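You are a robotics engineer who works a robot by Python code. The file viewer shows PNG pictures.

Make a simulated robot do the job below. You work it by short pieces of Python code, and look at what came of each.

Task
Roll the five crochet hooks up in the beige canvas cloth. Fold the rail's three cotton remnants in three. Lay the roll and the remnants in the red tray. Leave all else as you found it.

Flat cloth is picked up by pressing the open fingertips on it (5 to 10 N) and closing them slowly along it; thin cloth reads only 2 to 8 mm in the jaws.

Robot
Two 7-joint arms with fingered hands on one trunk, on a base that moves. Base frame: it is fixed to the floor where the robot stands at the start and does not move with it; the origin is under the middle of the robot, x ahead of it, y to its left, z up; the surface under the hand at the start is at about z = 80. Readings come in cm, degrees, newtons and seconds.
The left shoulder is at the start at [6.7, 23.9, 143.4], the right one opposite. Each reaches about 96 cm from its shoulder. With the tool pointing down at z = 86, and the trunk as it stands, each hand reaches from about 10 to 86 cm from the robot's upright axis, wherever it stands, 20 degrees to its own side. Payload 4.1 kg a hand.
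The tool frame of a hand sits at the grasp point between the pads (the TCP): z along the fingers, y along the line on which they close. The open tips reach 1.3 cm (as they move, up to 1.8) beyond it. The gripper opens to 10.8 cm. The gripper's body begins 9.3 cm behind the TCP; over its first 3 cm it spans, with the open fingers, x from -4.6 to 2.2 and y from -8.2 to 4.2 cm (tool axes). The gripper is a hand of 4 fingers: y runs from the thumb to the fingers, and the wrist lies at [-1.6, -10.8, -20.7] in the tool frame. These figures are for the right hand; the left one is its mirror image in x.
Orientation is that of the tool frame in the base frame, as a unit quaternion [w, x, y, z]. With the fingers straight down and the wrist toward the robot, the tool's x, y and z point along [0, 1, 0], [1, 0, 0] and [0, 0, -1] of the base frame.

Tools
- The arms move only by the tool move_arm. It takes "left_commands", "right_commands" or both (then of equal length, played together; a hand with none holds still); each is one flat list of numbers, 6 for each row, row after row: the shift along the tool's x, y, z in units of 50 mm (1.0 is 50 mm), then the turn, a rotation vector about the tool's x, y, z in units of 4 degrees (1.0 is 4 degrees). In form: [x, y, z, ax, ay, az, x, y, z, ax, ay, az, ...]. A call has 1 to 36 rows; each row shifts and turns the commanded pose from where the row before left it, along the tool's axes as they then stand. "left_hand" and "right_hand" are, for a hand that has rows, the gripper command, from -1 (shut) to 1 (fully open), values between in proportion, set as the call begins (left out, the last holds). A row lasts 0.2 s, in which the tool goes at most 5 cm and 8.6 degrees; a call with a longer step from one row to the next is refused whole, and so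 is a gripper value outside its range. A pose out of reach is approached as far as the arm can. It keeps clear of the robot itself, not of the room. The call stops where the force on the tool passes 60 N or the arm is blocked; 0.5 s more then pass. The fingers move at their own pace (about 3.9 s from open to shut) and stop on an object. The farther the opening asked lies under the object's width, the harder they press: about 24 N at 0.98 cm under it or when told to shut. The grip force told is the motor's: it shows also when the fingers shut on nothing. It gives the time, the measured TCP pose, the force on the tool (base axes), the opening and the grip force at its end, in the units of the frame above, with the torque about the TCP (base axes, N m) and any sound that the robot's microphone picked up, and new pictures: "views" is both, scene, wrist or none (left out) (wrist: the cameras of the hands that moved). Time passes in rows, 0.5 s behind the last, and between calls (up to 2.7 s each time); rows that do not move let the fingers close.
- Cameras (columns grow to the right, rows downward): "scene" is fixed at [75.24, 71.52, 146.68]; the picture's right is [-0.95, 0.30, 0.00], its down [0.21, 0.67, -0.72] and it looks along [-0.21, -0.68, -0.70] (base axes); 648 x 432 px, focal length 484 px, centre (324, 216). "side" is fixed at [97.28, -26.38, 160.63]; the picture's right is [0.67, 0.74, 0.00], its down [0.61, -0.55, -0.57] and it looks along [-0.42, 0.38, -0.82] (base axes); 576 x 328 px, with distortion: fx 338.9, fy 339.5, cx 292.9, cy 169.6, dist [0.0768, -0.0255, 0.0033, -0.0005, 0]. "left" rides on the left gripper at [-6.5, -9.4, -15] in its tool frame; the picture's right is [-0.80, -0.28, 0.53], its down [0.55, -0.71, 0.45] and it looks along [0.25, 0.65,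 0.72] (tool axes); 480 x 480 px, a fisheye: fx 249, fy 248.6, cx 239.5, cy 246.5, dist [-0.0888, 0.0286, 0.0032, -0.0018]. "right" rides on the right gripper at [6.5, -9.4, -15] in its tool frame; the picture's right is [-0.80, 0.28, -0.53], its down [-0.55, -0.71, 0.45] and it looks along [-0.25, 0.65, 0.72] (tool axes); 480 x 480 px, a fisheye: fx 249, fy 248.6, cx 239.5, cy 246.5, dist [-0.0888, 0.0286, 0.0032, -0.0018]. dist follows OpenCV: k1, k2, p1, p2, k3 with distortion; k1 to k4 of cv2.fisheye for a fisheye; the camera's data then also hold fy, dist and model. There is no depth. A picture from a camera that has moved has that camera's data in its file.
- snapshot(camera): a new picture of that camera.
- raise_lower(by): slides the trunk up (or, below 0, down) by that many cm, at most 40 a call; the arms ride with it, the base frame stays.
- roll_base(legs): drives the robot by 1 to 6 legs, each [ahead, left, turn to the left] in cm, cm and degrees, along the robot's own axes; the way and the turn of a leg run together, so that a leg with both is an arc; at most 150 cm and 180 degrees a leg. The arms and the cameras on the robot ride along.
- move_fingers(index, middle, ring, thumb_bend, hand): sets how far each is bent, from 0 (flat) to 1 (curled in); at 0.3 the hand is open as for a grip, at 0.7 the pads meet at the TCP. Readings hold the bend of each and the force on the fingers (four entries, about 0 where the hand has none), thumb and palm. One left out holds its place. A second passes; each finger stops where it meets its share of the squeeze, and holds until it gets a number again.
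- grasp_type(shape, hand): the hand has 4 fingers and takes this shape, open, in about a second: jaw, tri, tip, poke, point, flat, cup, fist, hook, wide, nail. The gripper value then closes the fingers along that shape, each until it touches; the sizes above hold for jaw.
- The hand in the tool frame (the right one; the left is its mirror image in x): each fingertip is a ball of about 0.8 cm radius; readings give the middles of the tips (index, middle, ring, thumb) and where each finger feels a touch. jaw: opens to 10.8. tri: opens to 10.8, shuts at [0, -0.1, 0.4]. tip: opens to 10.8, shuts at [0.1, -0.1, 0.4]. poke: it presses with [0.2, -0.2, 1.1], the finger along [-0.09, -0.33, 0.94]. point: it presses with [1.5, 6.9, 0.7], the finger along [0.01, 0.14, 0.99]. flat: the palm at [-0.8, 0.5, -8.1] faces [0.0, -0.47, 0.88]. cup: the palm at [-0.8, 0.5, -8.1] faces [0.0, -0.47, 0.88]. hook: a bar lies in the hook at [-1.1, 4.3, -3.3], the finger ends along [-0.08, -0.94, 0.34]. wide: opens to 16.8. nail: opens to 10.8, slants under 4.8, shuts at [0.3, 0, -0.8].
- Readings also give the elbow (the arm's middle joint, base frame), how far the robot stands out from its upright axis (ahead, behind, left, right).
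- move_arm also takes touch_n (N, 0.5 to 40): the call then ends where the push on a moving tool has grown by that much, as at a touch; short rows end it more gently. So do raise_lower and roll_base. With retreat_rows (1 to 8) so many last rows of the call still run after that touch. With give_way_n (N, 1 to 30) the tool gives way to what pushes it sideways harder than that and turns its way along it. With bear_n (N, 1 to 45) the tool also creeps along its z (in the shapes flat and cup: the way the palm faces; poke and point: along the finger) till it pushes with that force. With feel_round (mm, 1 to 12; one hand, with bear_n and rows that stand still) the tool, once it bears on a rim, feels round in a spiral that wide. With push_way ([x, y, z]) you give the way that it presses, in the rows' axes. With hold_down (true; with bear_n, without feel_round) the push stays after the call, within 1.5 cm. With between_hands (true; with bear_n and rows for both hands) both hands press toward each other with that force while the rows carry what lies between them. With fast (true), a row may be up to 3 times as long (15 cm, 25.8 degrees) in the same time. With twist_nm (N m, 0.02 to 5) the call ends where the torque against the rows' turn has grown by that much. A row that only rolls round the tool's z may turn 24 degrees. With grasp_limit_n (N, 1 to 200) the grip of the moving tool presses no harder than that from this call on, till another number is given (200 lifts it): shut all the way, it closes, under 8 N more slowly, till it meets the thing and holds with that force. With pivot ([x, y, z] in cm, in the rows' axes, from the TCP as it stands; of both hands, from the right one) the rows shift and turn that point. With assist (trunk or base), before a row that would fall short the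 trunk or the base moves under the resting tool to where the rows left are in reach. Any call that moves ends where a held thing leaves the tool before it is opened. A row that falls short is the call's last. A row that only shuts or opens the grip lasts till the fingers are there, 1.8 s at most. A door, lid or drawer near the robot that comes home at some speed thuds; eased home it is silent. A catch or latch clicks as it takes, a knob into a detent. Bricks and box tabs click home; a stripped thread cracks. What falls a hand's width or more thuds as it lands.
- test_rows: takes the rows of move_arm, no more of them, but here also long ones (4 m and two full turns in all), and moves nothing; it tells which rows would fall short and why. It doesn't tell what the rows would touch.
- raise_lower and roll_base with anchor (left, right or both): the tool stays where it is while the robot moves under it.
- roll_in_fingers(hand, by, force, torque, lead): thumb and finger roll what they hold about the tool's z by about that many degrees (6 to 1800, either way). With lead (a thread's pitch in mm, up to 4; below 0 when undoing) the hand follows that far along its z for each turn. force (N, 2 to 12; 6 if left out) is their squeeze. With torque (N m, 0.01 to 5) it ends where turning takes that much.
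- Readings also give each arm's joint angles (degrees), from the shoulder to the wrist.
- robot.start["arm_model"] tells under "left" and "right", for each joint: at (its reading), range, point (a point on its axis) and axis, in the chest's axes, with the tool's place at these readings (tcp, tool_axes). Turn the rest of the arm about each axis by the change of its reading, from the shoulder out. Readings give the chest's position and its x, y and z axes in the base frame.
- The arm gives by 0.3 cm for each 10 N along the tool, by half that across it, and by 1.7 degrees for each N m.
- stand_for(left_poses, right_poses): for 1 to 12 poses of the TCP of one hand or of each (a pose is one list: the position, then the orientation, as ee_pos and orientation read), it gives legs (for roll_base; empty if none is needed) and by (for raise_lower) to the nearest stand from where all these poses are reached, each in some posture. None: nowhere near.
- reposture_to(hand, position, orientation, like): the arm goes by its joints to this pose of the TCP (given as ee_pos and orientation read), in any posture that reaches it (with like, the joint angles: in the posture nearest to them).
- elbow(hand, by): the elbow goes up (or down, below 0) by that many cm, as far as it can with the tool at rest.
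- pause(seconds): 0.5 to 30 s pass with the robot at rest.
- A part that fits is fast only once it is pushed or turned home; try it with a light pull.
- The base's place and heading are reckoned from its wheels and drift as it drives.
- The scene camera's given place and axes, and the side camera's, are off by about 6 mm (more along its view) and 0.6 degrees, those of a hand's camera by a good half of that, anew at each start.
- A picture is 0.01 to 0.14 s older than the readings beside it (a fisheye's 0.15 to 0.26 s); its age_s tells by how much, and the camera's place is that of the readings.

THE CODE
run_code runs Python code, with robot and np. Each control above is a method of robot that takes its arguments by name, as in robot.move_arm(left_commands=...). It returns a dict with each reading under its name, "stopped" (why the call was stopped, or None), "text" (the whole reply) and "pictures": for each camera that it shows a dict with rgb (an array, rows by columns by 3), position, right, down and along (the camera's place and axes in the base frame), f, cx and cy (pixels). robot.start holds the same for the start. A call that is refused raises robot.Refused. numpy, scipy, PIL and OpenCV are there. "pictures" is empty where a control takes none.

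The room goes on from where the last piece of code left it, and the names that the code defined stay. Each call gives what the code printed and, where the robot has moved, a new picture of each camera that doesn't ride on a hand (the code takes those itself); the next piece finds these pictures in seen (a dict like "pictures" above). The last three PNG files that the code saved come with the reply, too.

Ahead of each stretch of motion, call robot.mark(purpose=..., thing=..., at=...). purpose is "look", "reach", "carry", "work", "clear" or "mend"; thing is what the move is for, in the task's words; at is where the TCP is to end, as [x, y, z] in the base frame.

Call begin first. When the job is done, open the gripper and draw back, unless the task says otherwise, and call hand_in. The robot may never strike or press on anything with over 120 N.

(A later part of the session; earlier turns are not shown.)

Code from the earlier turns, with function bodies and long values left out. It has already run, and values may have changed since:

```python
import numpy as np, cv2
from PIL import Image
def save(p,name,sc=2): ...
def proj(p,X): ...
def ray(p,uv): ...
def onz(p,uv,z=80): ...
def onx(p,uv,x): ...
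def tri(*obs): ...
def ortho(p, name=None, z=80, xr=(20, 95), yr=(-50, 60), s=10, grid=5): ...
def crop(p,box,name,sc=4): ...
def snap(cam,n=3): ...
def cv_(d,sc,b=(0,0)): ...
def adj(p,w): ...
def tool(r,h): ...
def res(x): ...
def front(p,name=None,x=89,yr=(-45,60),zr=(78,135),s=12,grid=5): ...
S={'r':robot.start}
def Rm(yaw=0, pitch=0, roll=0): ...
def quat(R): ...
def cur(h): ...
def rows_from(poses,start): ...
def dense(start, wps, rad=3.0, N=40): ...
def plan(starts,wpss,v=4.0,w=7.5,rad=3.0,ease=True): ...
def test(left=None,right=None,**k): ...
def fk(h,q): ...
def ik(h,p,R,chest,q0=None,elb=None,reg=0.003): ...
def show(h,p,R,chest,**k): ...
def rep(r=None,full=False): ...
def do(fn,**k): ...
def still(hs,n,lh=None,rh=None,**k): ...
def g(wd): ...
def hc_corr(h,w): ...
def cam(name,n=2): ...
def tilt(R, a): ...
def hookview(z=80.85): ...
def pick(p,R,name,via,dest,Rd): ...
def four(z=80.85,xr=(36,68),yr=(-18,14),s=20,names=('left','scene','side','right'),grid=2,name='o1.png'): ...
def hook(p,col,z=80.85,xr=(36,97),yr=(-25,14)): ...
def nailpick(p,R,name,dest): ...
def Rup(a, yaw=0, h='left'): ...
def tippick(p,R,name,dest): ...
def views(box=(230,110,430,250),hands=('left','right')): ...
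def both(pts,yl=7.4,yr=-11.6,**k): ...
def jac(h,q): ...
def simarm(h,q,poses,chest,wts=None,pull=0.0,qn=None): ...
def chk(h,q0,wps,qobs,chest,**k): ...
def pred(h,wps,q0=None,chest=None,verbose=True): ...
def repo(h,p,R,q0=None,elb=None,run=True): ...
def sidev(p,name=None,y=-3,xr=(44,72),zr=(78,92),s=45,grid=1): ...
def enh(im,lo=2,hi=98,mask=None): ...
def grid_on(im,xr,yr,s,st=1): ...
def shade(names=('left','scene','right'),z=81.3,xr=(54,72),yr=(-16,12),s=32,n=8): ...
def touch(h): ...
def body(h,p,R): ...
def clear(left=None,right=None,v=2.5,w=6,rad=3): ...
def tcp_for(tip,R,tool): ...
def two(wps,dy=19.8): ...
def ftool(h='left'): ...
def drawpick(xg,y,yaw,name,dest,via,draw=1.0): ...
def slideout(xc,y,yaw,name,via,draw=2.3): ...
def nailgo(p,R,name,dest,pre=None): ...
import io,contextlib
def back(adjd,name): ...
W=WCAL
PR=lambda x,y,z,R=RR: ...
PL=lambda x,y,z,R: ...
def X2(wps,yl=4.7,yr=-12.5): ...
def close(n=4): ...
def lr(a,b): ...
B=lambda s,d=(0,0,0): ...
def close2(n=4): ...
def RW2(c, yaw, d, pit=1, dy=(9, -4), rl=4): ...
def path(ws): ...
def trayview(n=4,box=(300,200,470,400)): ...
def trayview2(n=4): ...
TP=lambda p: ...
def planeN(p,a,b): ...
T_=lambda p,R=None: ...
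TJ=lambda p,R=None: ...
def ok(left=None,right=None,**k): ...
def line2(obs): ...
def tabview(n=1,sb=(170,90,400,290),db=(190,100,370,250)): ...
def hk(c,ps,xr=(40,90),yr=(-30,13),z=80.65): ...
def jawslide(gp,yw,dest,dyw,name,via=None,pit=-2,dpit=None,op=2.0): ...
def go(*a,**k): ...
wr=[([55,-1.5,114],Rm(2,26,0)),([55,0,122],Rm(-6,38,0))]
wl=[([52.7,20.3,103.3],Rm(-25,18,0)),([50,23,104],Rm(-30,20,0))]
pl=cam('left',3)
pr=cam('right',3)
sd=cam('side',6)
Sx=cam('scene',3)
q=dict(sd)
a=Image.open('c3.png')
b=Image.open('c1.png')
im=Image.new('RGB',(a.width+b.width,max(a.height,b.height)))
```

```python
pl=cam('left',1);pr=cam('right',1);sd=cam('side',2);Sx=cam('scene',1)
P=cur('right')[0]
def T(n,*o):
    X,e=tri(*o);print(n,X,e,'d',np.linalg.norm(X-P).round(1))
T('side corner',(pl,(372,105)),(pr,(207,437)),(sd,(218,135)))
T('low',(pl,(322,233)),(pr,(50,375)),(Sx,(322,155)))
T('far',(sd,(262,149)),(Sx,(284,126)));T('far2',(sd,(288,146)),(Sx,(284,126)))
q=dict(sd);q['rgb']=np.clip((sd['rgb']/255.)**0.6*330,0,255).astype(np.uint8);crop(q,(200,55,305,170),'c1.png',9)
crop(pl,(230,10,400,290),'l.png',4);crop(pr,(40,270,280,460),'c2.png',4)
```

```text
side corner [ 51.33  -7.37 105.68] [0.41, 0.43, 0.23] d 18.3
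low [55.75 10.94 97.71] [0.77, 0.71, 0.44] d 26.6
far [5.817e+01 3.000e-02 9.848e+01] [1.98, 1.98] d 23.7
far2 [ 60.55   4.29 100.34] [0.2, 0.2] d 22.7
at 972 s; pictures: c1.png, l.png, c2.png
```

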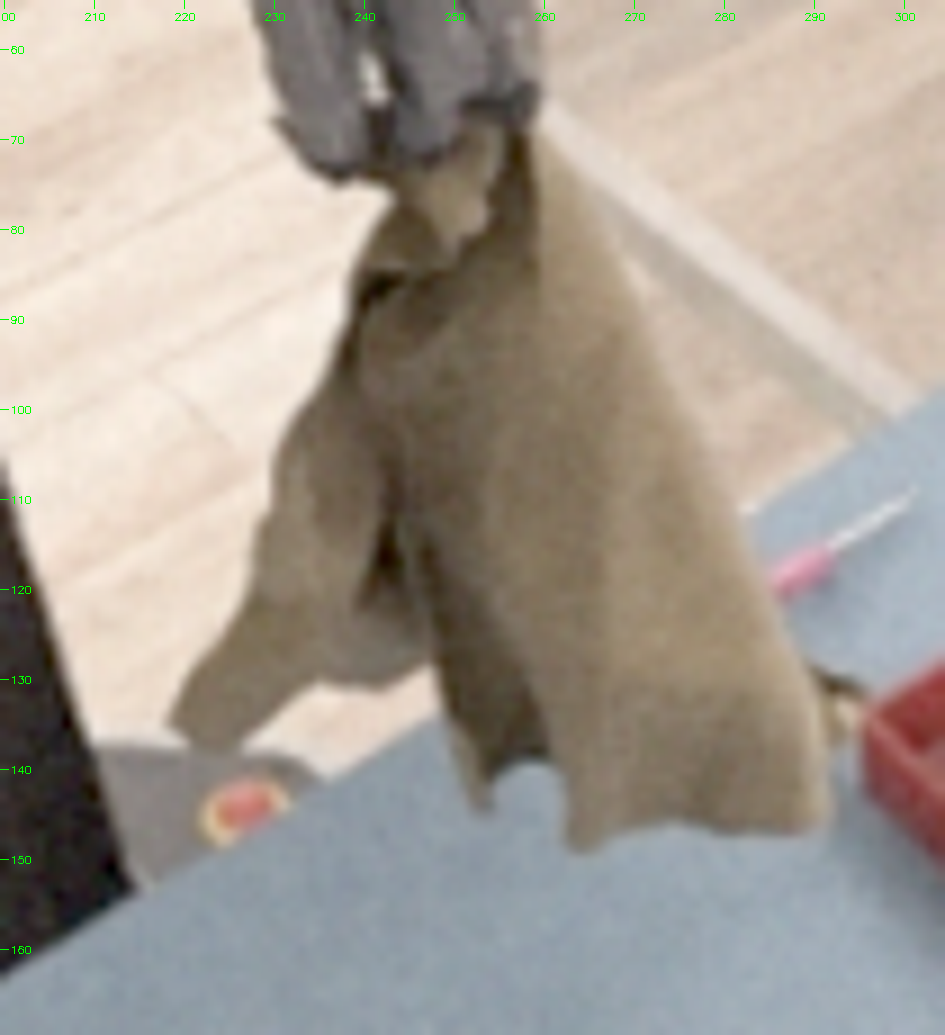

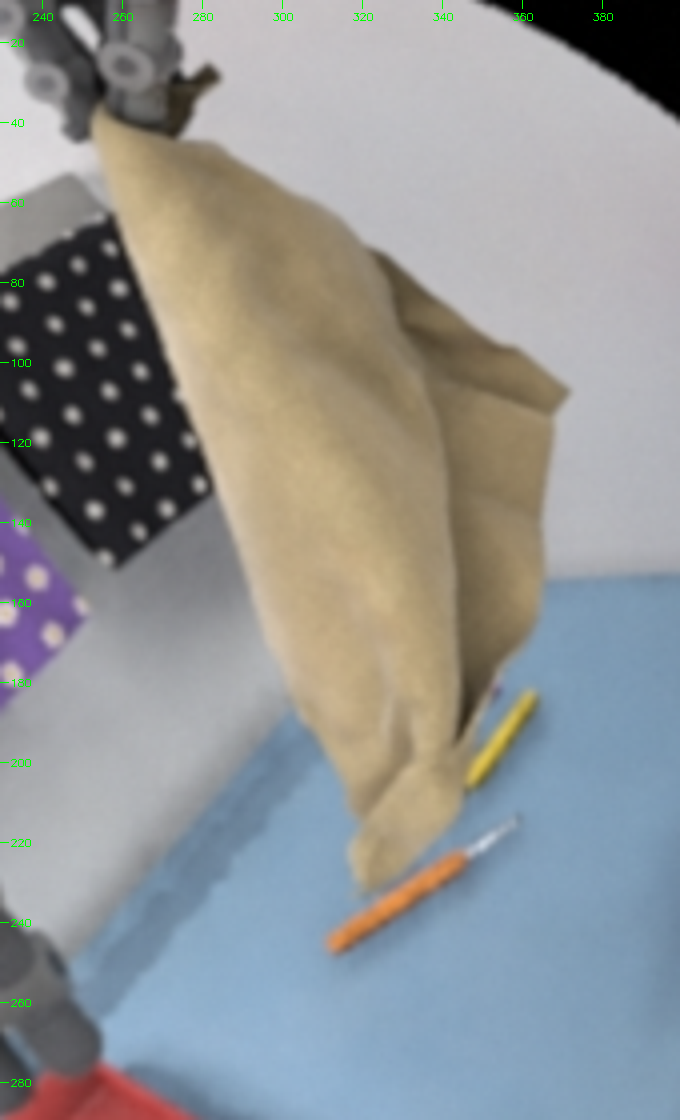

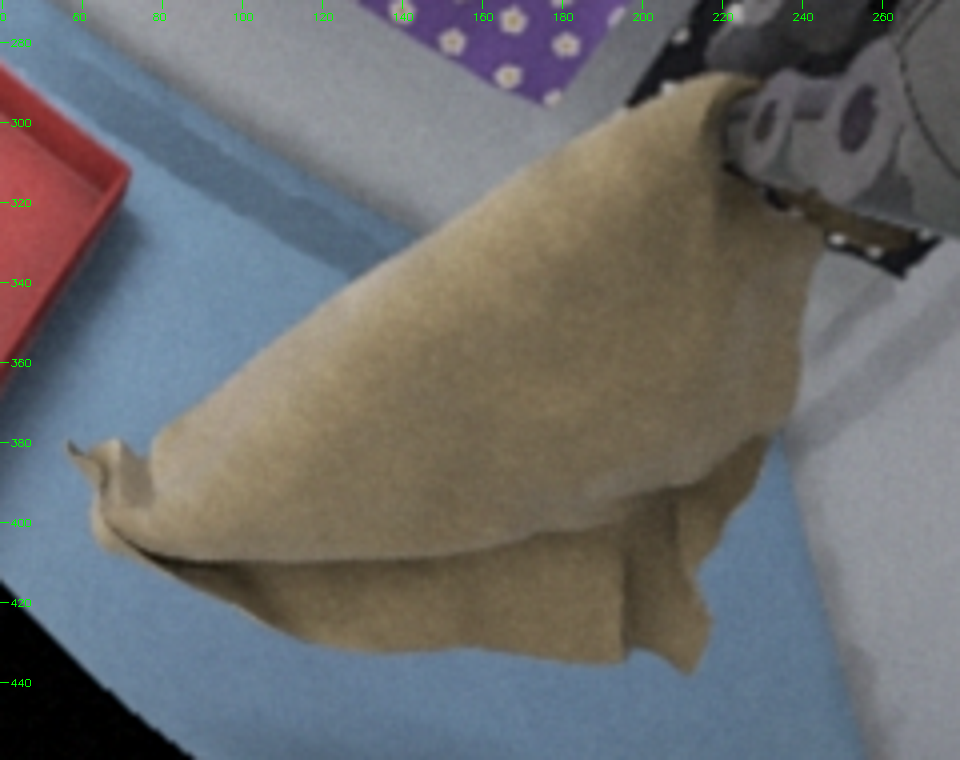

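```python
st=robot.start['pictures'];print(st.keys())
a=ortho(adj(st['scene'],W[0]),None,z=80.1,xr=(32,80),yr=(-22,18),s=20,grid=2)
b=ortho(adj(st['side'],W[1]),None,z=80.1,xr=(32,80),yr=(-22,18),s=20,grid=2)
Image.fromarray(np.hstack([a,b])).save('o1.png')
```

```text
dict_keys(['scene', 'right', 'left', 'side'])
at 972 s; pictures: o1.png
```

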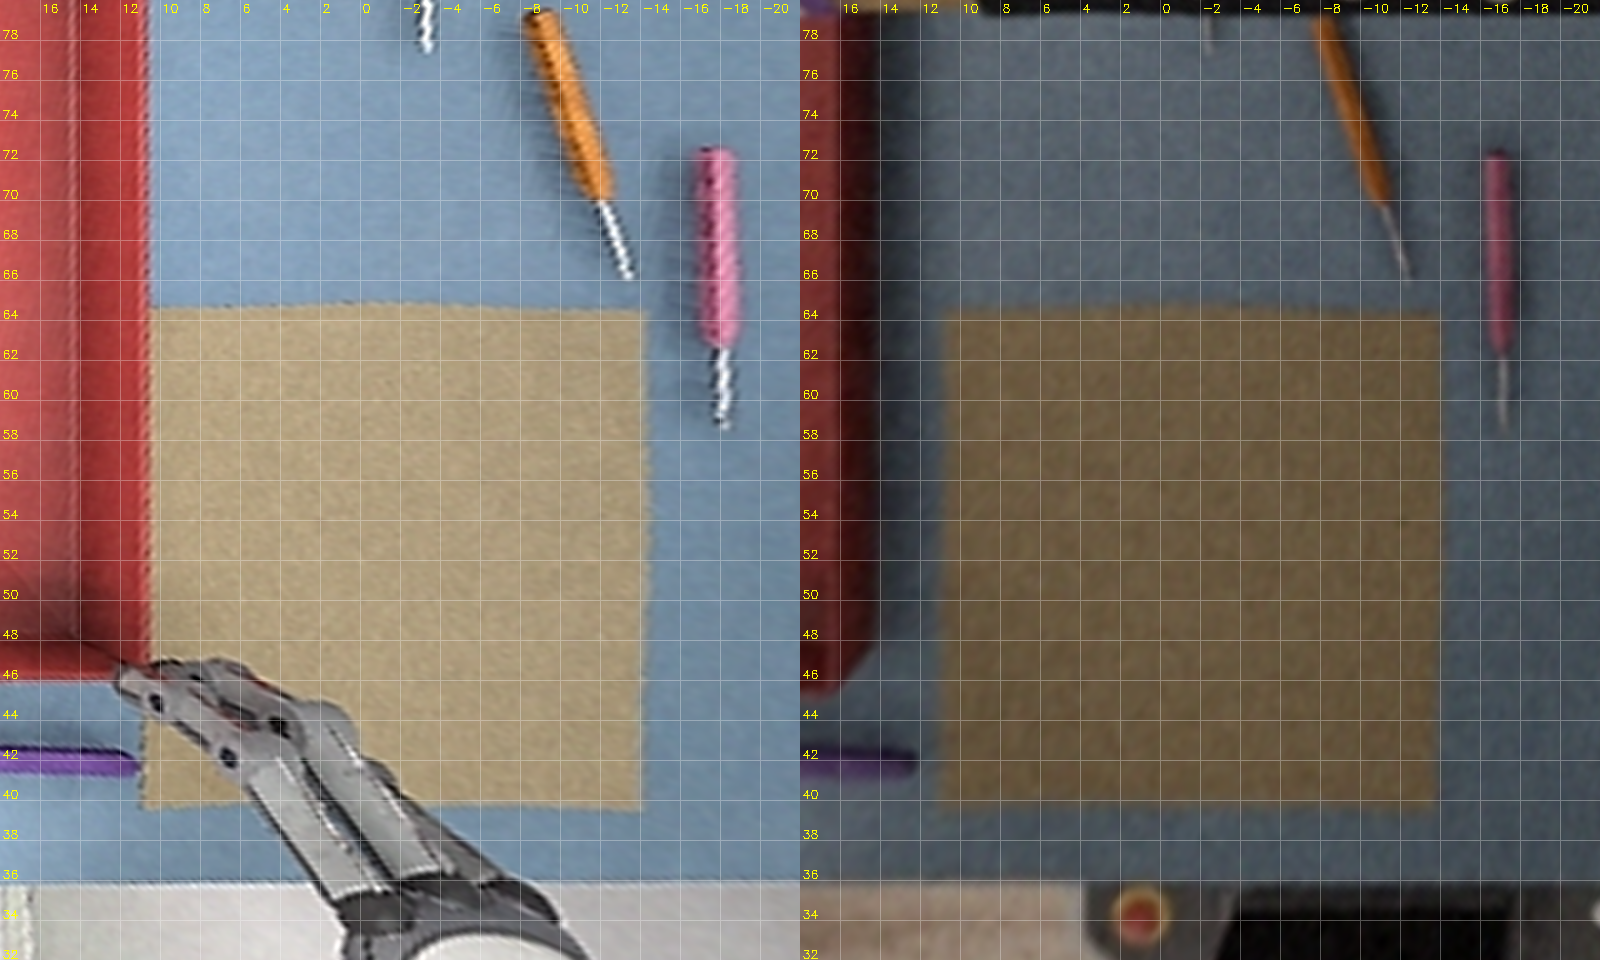

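```python
for yw in(-40,-32,-25):
    wr=[([45,1,113],Rm(yw,28,0)),([46,-2,103.5],Rm(yw,22,0)),([53,-10,92],Rm(yw*0.7,12,0)),([58.5,-17,84.8],Rm(-10,4,0)),([59.5,-20,83.8],Rm(0,2,0))]
    wl=[([50,25,104],Rm(-30,20,0)),([49,24,102],Rm(-32,18,0)),([48,17,98],Rm(-38,12,0)),([47,9,94],Rm(-43,7,0)),([47,5,92],Rm(-45,5,0))]
    clear(wl,wr);pred('right',wr);print(test(wl,wr)['text'][:200])
```

```text
clear [15.2 13.5 11.9 10.5  9.1  8.2  7.7  7.8  8.3  8.8  9.2  9.2  9.7 10.4
 11.1 11.3 10.5 10.  10.5 11.3 11.6 11.7 11.9 12. ]
right q [ 15.  31. -52.  90.  -4. -53.  64.] elbow [ 21.1 -40.8 111.2] elbow y range -40.8 -14.8 zmin 105.6 wrist y -21.6 11.4 zmin 104.1
right hand would fall short: row 3, 4, 5 (row 3: the arm would meet the robot's body; short by 2.1 cm and 5.0 degrees; another posture of the arm reaches the last pose; with assist the robot looks for
clear [15.2 13.5 11.9 10.5  9.2  8.6  8.4  8.7  9.2  9.6  9.8 11.1 11.6 12.3
 12.7 11.7 10.9 11.1 11.7 11.8 11.7 11.9 12. ]
right q [ 16.  32. -53.  90.  -4. -53.  65.] elbow [ 21.4 -41.2 111.5] elbow y range -41.2 -16.9 zmin 105.6 wrist y -21.6 9.0 zmin 104.1
every row is in reach
left fingertips at the last pose, as now bent (base frame): [[48.0, 2.5, 91.8], [49.3, 3.7, 91.9], [50.6, 5.0, 92.3], [45.2, 6.9, 91.6]]
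right fingertips at the last pose, as now
clear [15.3 13.8 12.4 11.2 10.1  9.6  9.5  9.7 10.2 10.4 10.5 12.  13.  13.5
 13.9 12.7 11.7 11.7 12.  11.9 11.7 11.9 12. ]
right q [ 16.  32. -54.  90.  -4. -53.  66.] elbow [ 21.7 -41.4 111.7] elbow y range -41.4 -19.0 zmin 105.6 wrist y -21.6 7.1 zmin 104.1
every row is in reach
left fingertips at the last pose, as now bent (base frame): [[48.0, 2.5, 91.8], [49.3, 3.7, 91.9], [50.6, 5.0, 92.3], [45.2, 6.9, 91.6]]
right fingertips at the last pose, as now
at 972 s; pictures: scene, side
```

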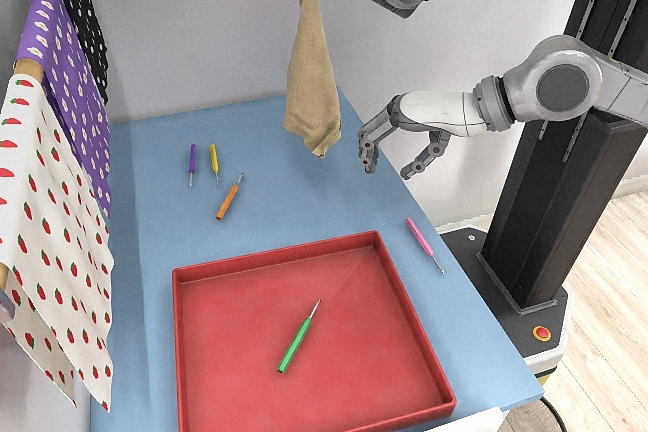

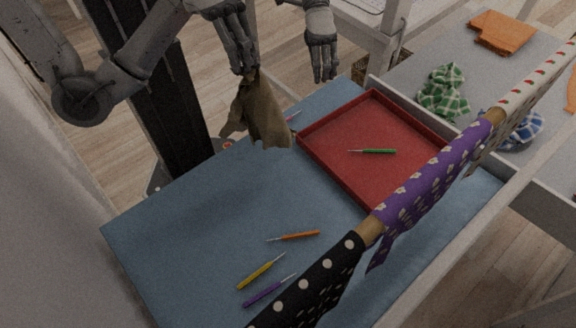

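```python
ch=np.array(S['r']['chest position'],float)
wr1=[([47,1,113],Rm(-27,28,0)),([47.5,-2,103.5],Rm(-27,22,0))]
q1=pred('right',wr1)
for pe,Re,el in(([58.5,-18,85],Rm(-8,4,0),-24),([58.5,-18,85],Rm(-8,4,0),-27),([58.5,-18,85],Rm(-3,4,0),-25)):
    q,e,pts=ik('right',np.array(pe,float),Re,ch,q0=q1,elb=el)
    T_=[fk('right',q1+(q-q1)*t) for t in np.linspace(0,1,7)]
    print(q.round(0),e.round(2));print([(x[0]+ch).round(1).tolist() for x in T_],[round(float(x[2][3][1]),1) for x in T_])
```

```text
right q [   9.    3.  -63.  107.  -52. -104.   77.] elbow [ 16.6 -22.6 105.8] elbow y range -23.0 -18.4 zmin 105.8 wrist y 1.7 7.6 zmin 118.6
[  2.   3. -22.  89. -20. -56.  37.] 0.0
[[47.5, -2.0, 103.5], [50.4, -3.5, 100.3], [52.9, -5.6, 97.1], [55.0, -8.1, 93.8], [56.6, -11.0, 90.7], [57.7, -14.3, 87.7], [58.5, -18.0, 85.0]] [-22.7, -22.9, -23.2, -23.6, -23.9, -24.3, -24.7]
[  3.   8. -27.  90. -18. -57.  44.] 0.0
[[47.5, -2.0, 103.5], [50.3, -3.6, 100.1], [52.6, -5.7, 96.7], [54.6, -8.2, 93.4], [56.2, -11.1, 90.3], [57.5, -14.4, 87.4], [58.5, -18.0, 85.0]] [-22.7, -23.4, -24.2, -25.0, -25.9, -26.7, -27.6]
[  2.   5. -22.  91. -15. -54.  32.] 0.0
[[47.5, -2.0, 103.5], [50.3, -3.6, 100.1], [52.7, -5.6, 96.7], [54.7, -8.1, 93.4], [56.3, -10.9, 90.3], [57.6, -14.2, 87.5], [58.5, -18.0, 85.0]] [-22.7, -23.1, -23.6, -24.1, -24.6, -25.2, -25.7]
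at 972 s; pictures: none, as the robot has not moved
```

```python
robot.mark(purpose='mend',thing='beige canvas cloth',at=[58.5,-18,85])
clear(None,wr1)
go(right=wr1,v=1.3,w=2.5,rad=5);rep()
r=repo('right',[58.5,-18,85],Rm(-8,4,0),elb=-24);rep()
pl,pr,sd,Sx=tabview(2,sb=(240,80,440,280),db=(170,100,350,260))
```

```text
clear [15.1 13.3 11.6  9.9  8.4  7.6  7.5  8.   8.7  9.2]
t 976.1 stopped: None | base [1.98, -0.21, -0.4] chest [2.02, 0.12, 143.4] out [54.0, 29.0, 56.0, 31.0]
  left [ 50.02  23.   104.03] F [0.9, 0.8, -0.1] w 3.54 gf 0.1 ff [0.0, 0.2, 0.1, 0.0, 0.0, 0.0] elb [5.7, 47.6, 113.5] q [-9.3, 40.3, -23.1, 133.5, 20.6, -47.2, 13.9]
  right [ 47.56  -2.07 103.54] F [-0.2, -0.8, 0.7] w 0.0 gf 14.0 ff [0.0, 0.0, 0.0, 0.1, 0.0, 0.0] elb [15.0, -21.7, 105.6] q [7.2, 0.8, -61.5, 106.5, -54.4, -101.8, 74.7]
right q [  2.   3. -21.  89. -20. -56.  37.] err 0.00 tcp lo [ 47.4 -18.   85. ] hi [ 58.5  -1.9 103.7] elbow y -24.6 -21.4 wrist y -17.9 4.9
t 978.0 stopped: None | base [1.98, -0.21, -0.4] chest [2.03, 0.04, 143.42] out [61.0, 29.0, 56.0, 35.0]
  left [ 49.98  22.98 104.05] F [1.2, 0.5, -0.5] w 3.54 gf 0.0 ff [0.0, 0.0, 0.0, 0.0, 0.0, 0.0] elb [5.6, 47.7, 113.5] q [-9.4, 40.4, -23.1, 133.5, 20.7, -47.1, 13.9]
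  right [ 58.47 -18.    85.03] F [0.7, -0.9, -0.4] w 0.0 gf 14.2 ff [0.0, 0.0, 0.1, 0.0, 0.0, 0.1] elb [13.8, -27.8, 105.5] q [3.4, 7.8, -27.0, 90.1, -18.3, -57.2, 43.7]
at 979 s; pictures: scene, side, l.png, c2.png, c1.png
```

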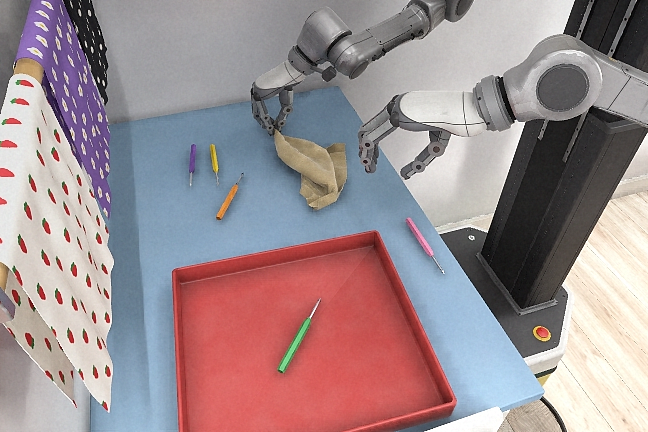

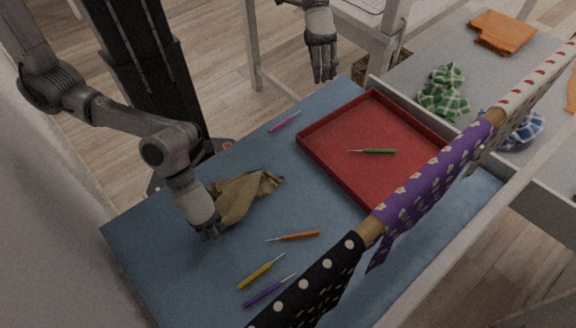

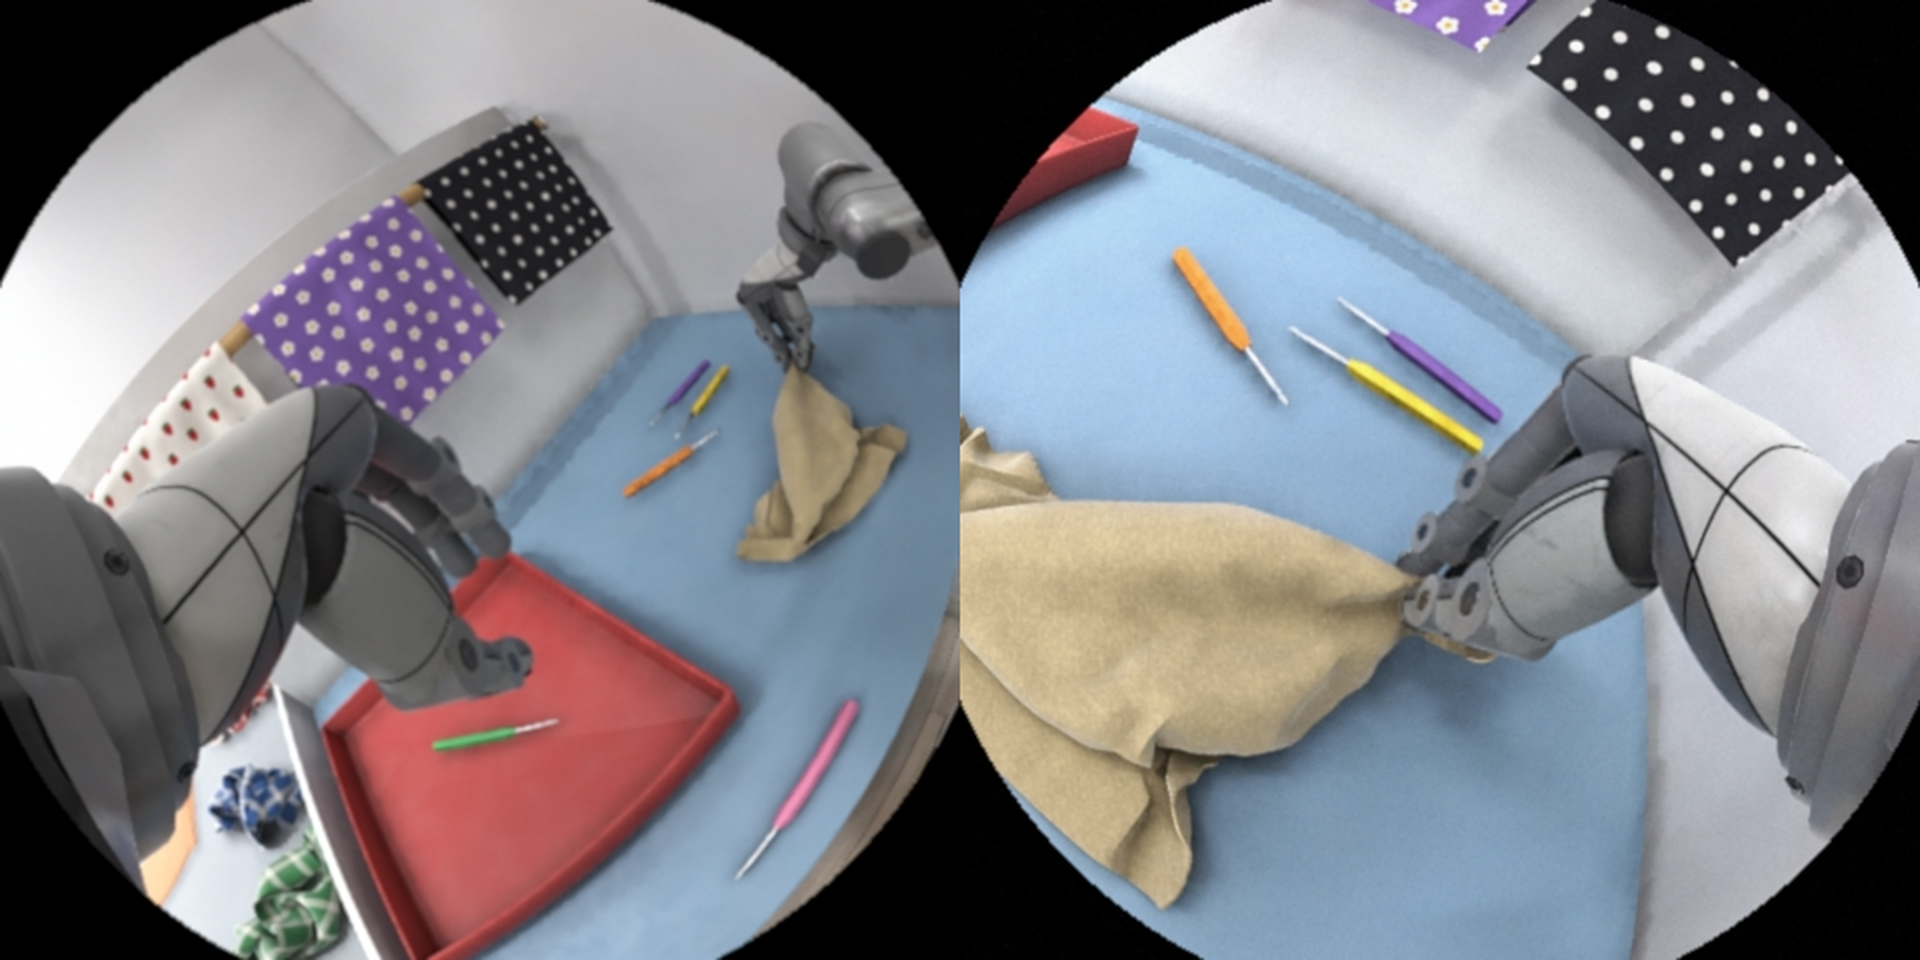

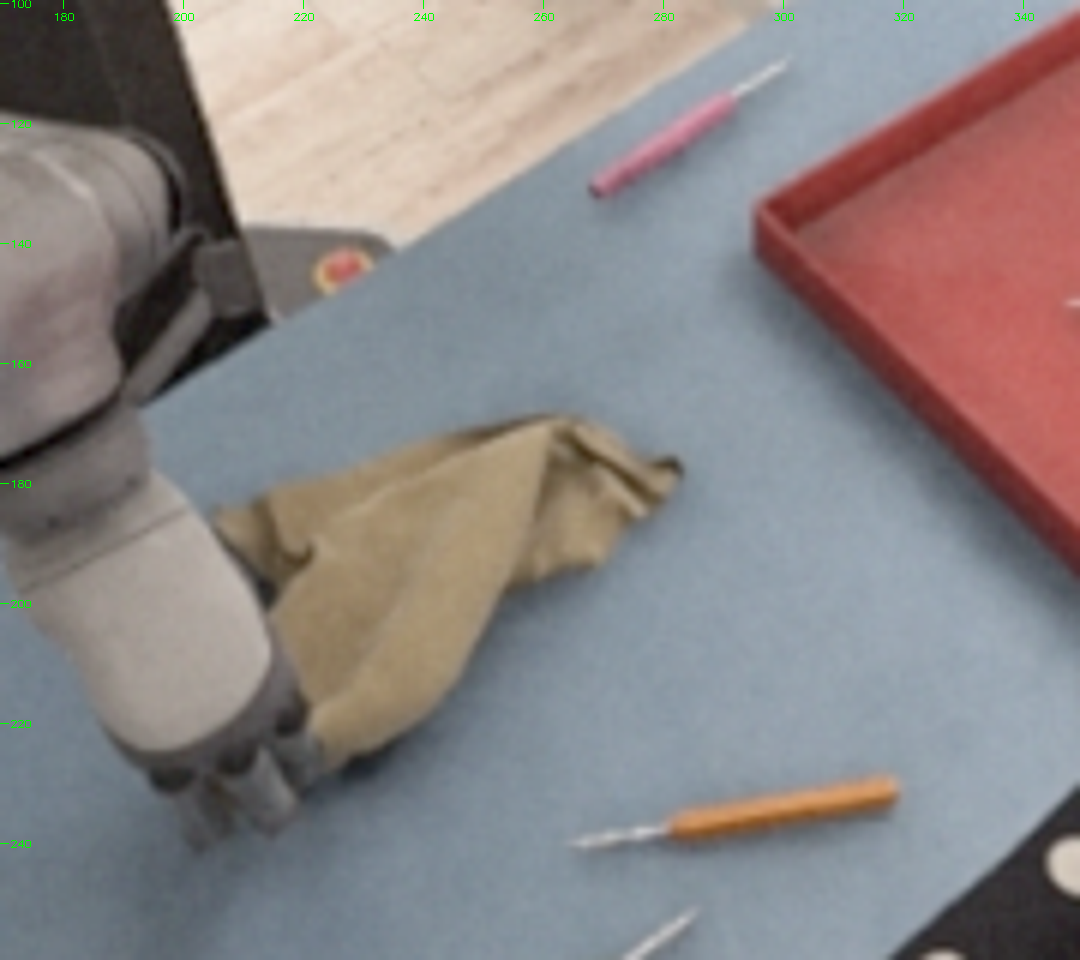

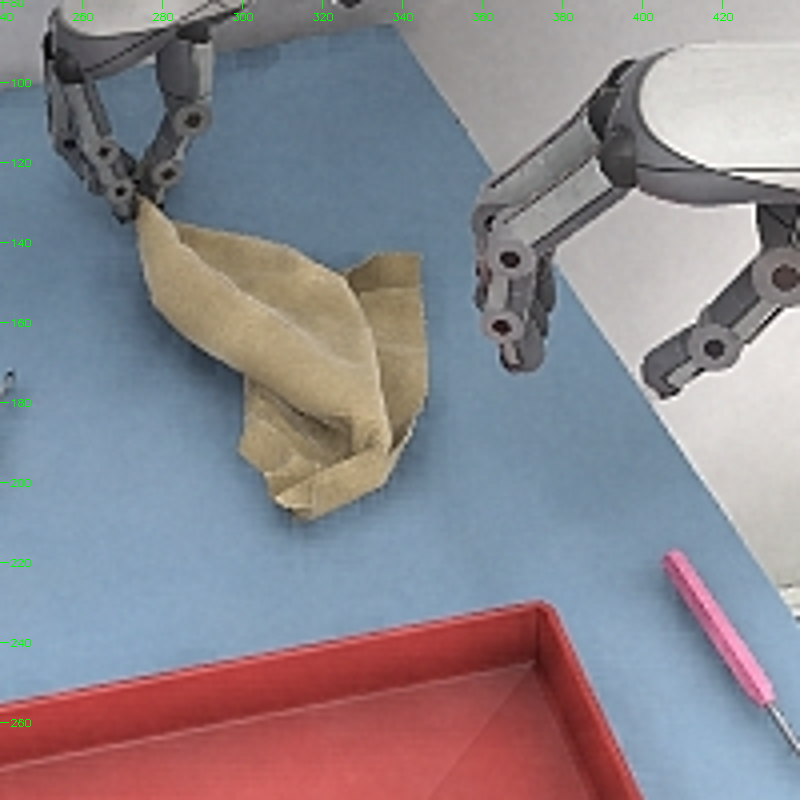

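```python
ps=four(z=80.3,xr=(38,64),yr=(-22,8),s=22,names=('left','scene','right'),grid=1)
print(tri((ps[0],(453,216)),(ps[1],(344,143)),(ps[3-1],(103,453))))
for yw in(-20,-40,-55,-70):
    RG=Rm(yw,2,0);wl=[([46,2,92],Rm(yw,6,0)),([45.2,-11.0,85],RG),([45.2,-11.2,81.6],RG)]
    print(yw,end=' ');clear(wl,None);pred('left',wl);print(test(wl,None)['text'][:120])
```

```text
(array([ 43.7 , -12.08,  81.46]), [0.14, 0.06, 0.15])
-20 clear [27.7 25.3 23.  20.8 18.5 16.4 14.2 11.9  9.7  7.5  5.5  3.7  2.1  0.7
  0.   0.4  1.5  2.2]
left q [ -3. -10. -48.  78. -32. -50.  37.] elbow [  8.9  14.8 106.2] elbow y range 14.8 46.7 zmin 105.1 wrist y -5.7 31.9 zmin 101.9
left hand would fall short: row 8 (row 8: the arm would meet the robot's body; short by 1.1 cm and 0.0 degrees; another 
-40 clear [27.6 25.2 22.8 20.5 18.2 16.  13.7 11.3  9.   6.7  4.7  2.9  1.5  0.5
 -0.3  0.1  0.9  1.7]
left q [  3.  -2. -53.  84. -10. -50.  19.] elbow [ 12.9  20.3 105.4] elbow y range 20.3 47.2 zmin 105.2 wrist y -2.5 32.1 zmin 101.9
every row is in reach
left fingertips at the last pose, as now bent (base frame): [[46.4, -13.5, 81.3], [47.6, -12.2, 81
-55 clear [27.6 25.1 22.7 20.3 17.9 15.6 13.4 10.9  8.5  6.2  4.1  2.4  1.1  0.2
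 -0.5 -0.4  0.4  1.2]
left q [ 10.   5. -58.  86.   7. -49.   7.] elbow [ 17.3  24.1 106. ] elbow y range 24.1 47.5 zmin 106.0 wrist y -0.8 32.2 zmin 101.9
every row is in reach
left fingertips at the last pose, as now bent (base frame): [[45.7, -13.8, 81.3], [47.2, -12.9, 81
-70 clear [27.6 25.  22.6 20.1 17.7 15.3 13.1 10.5  8.1  5.8  3.7  2.   0.9 -0.1
 -0.7 -1.  -0.1  0.8]
left q [ 18.  10. -63.  87.  24. -47.  -6.] elbow [ 22.5  26.9 107.6] elbow y range 26.9 47.9 zmin 107.6 wrist y 0.2 32.4 zmin 101.9
every row is in reach
left fingertips at the last pose, as now bent (base frame): [[45.0, -13.9, 81.3], [46.8, -13.4, 81
at 984 s; pictures: scene, side, o1.png
```

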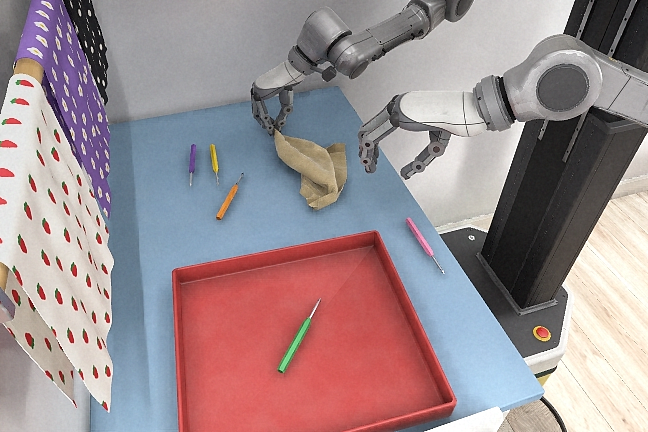

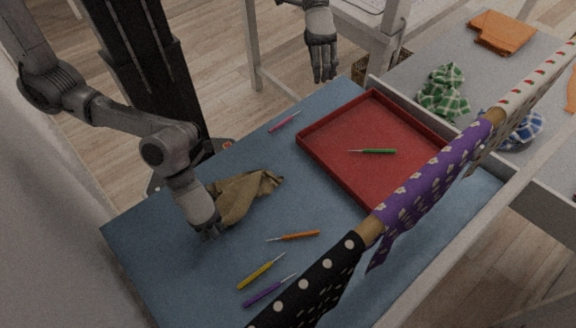

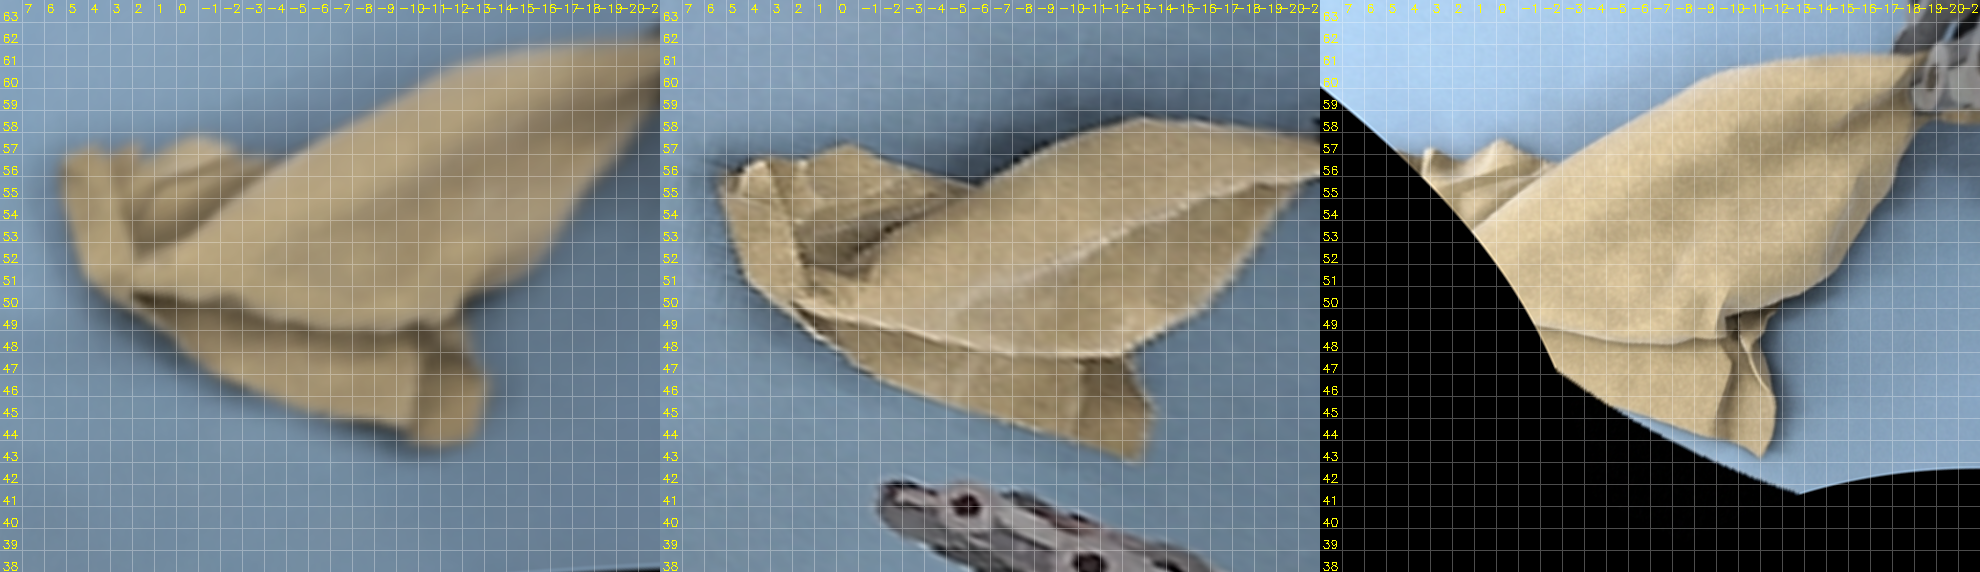

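```python
for yr in(15,25,35):
  for yw in(-55,-70):
    RG=Rm(yw,2,0);wl=[([46,4,93],Rm(yw,6,0)),([45.3,-10.0,85],RG),([45.3,-11.0,81.6],RG)]
    wr=[([58.5,-18,85.3],Rm(yr*0.6,4,0)),([58.5,-18,85.5],Rm(yr,4,0)),([58.5,-18,85.5],Rm(yr,4,0))]
    with contextlib.redirect_stdout(io.StringIO()): c_=clear(wl,wr)
    print(yr,yw,round(c_,1),end=' ');pred('right',wr);print(test(wl,wr)['text'][:60])
```

```text
15 -55 2.0 right q [  6.  21. -34.  94.   4. -50.  27.] elbow [ 15.9 -35.6 107.6] elbow y range -35.6 -28.3 zmin 105.7 wrist y -22.7 -18.3 zmin 105.2
every row is in reach
left fingertips at the last pose, as n
15 -70 1.8 right q [  6.  21. -34.  94.   4. -50.  27.] elbow [ 15.9 -35.6 107.6] elbow y range -35.6 -28.3 zmin 105.7 wrist y -22.7 -18.3 zmin 105.2
every row is in reach
left fingertips at the last pose, as n
25 -55 3.4 right q [  9.  27. -38.  95.  14. -46.  19.] elbow [ 17.6 -39.1 109.3] elbow y range -39.1 -28.4 zmin 105.7 wrist y -24.6 -18.3 zmin 105.2
every row is in reach
left fingertips at the last pose, as n
25 -70 3.2 right q [  9.  27. -38.  95.  14. -46.  19.] elbow [ 17.6 -39.1 109.3] elbow y range -39.1 -28.4 zmin 105.7 wrist y -24.6 -18.3 zmin 105.2
every row is in reach
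left fingertips at the last pose, as n
35 -55 5.1 right q [ 13.  32. -43.  95.  26. -42.  11.] elbow [ 19.9 -42.2 111.5] elbow y range -42.2 -28.4 zmin 105.7 wrist y -26.3 -18.3 zmin 105.2
every row is in reach
left fingertips at the last pose, as n
35 -70 4.9 right q [ 13.  32. -43.  95.  26. -42.  11.] elbow [ 19.9 -42.2 111.5] elbow y range -42.2 -28.4 zmin 105.7 wrist y -26.3 -18.3 zmin 105.2
every row is in reach
left fingertips at the last pose, as n
at 989 s; pictures: scene, side
```

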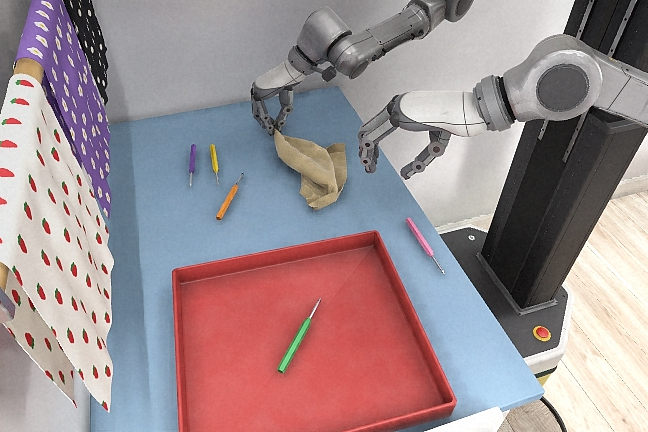

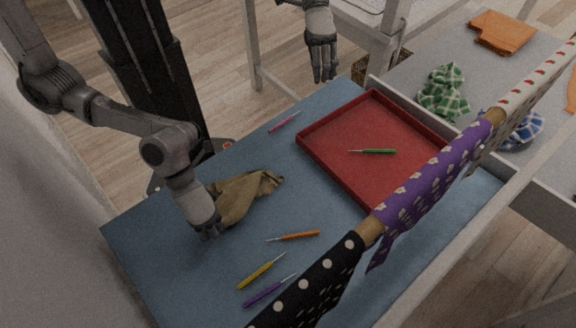

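```python
robot.mark(purpose='mend',thing='second corner of the beige canvas cloth',at=[45.3,-10.6,84.5])
r=repo('right',[58.5,-18,85.3],Rm(26,0,6),elb=-24);rep()
RG=Rm(-62,3,0);wl=[([46,4,93],Rm(-55,8,0)),([45.4,-9.0,86.5],RG),([45.4,-10.6,84.5],RG)]
c_=clear(wl+[([45.3,-11,81.6],RG)],None)
if c_>2.5: go(left=wl,lh=g(2.8),v=3.2,w=6,rad=4);rep()
ps=four(z=80.6,xr=(38,56),yr=(-19,-3),s=32,names=('left','scene','right'),grid=1)
save(np.hstack([ps[0]['rgb'],ps[2]['rgb']]),'l.png',2)
```

```text
right q [  7.   2.  -6.  92.  20. -65. -18.] err 0.00 tcp lo [ 58.2 -18.9  84.5] hi [ 58.5 -17.7  85.3] elbow y -27.6 -24.5 wrist y -26.1 -17.8
t 990.3 stopped: None | base [1.98, -0.21, -0.4] chest [2.07, 0.01, 143.38] out [63.0, 29.0, 56.0, 36.0]
  left [ 50.01  22.96 104.04] F [1.5, 0.4, -0.3] w 3.54 gf 0.1 ff [0.1, 0.1, 0.0, 0.0, 0.0, 0.0] elb [5.6, 47.7, 113.5] q [-9.4, 40.4, -23.0, 133.6, 20.7, -47.2, 13.9]
  right [ 58.46 -17.98  85.3 ] F [0.1, -2.0, -1.2] w 0.0 gf 14.4 ff [0.0, 0.0, 0.0, 0.0, 0.0, 0.0] elb [16.3, -29.8, 106.2] q [6.7, 10.2, -15.8, 93.6, 22.5, -61.0, -8.0]
clear [34.8 32.4 30.1 27.8 25.5 23.2 20.8 18.4 16.2 13.9 11.8  9.8  8.   6.5
  5.4  4.7  5.9  6.2]
t 994.3 stopped: None | base [1.98, -0.21, -0.4] chest [2.14, -0.17, 143.39] out [63.0, 29.0, 34.0, 36.0]
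  left [ 45.2  -10.67  84.61] F [2.3, 0.9, 2.1] w 2.97 gf 0.0 ff [0.0, 0.0, 0.0, 0.0, 0.0, 0.0] elb [19.3, 26.9, 106.5] q [13.0, 9.4, -59.2, 94.2, 15.0, -52.0, 1.5]
  right [ 58.48 -18.09  85.28] F [1.0, -2.0, -0.6] w 0.0 gf 14.0 ff [0.1, 0.0, 0.0, 0.0, 0.0, 0.0] elb [16.3, -29.8, 106.2] q [6.7, 10.2, -15.8, 93.6, 22.4, -61.0, -7.8]
at 994 s; pictures: scene, side, o1.png, l.png
```

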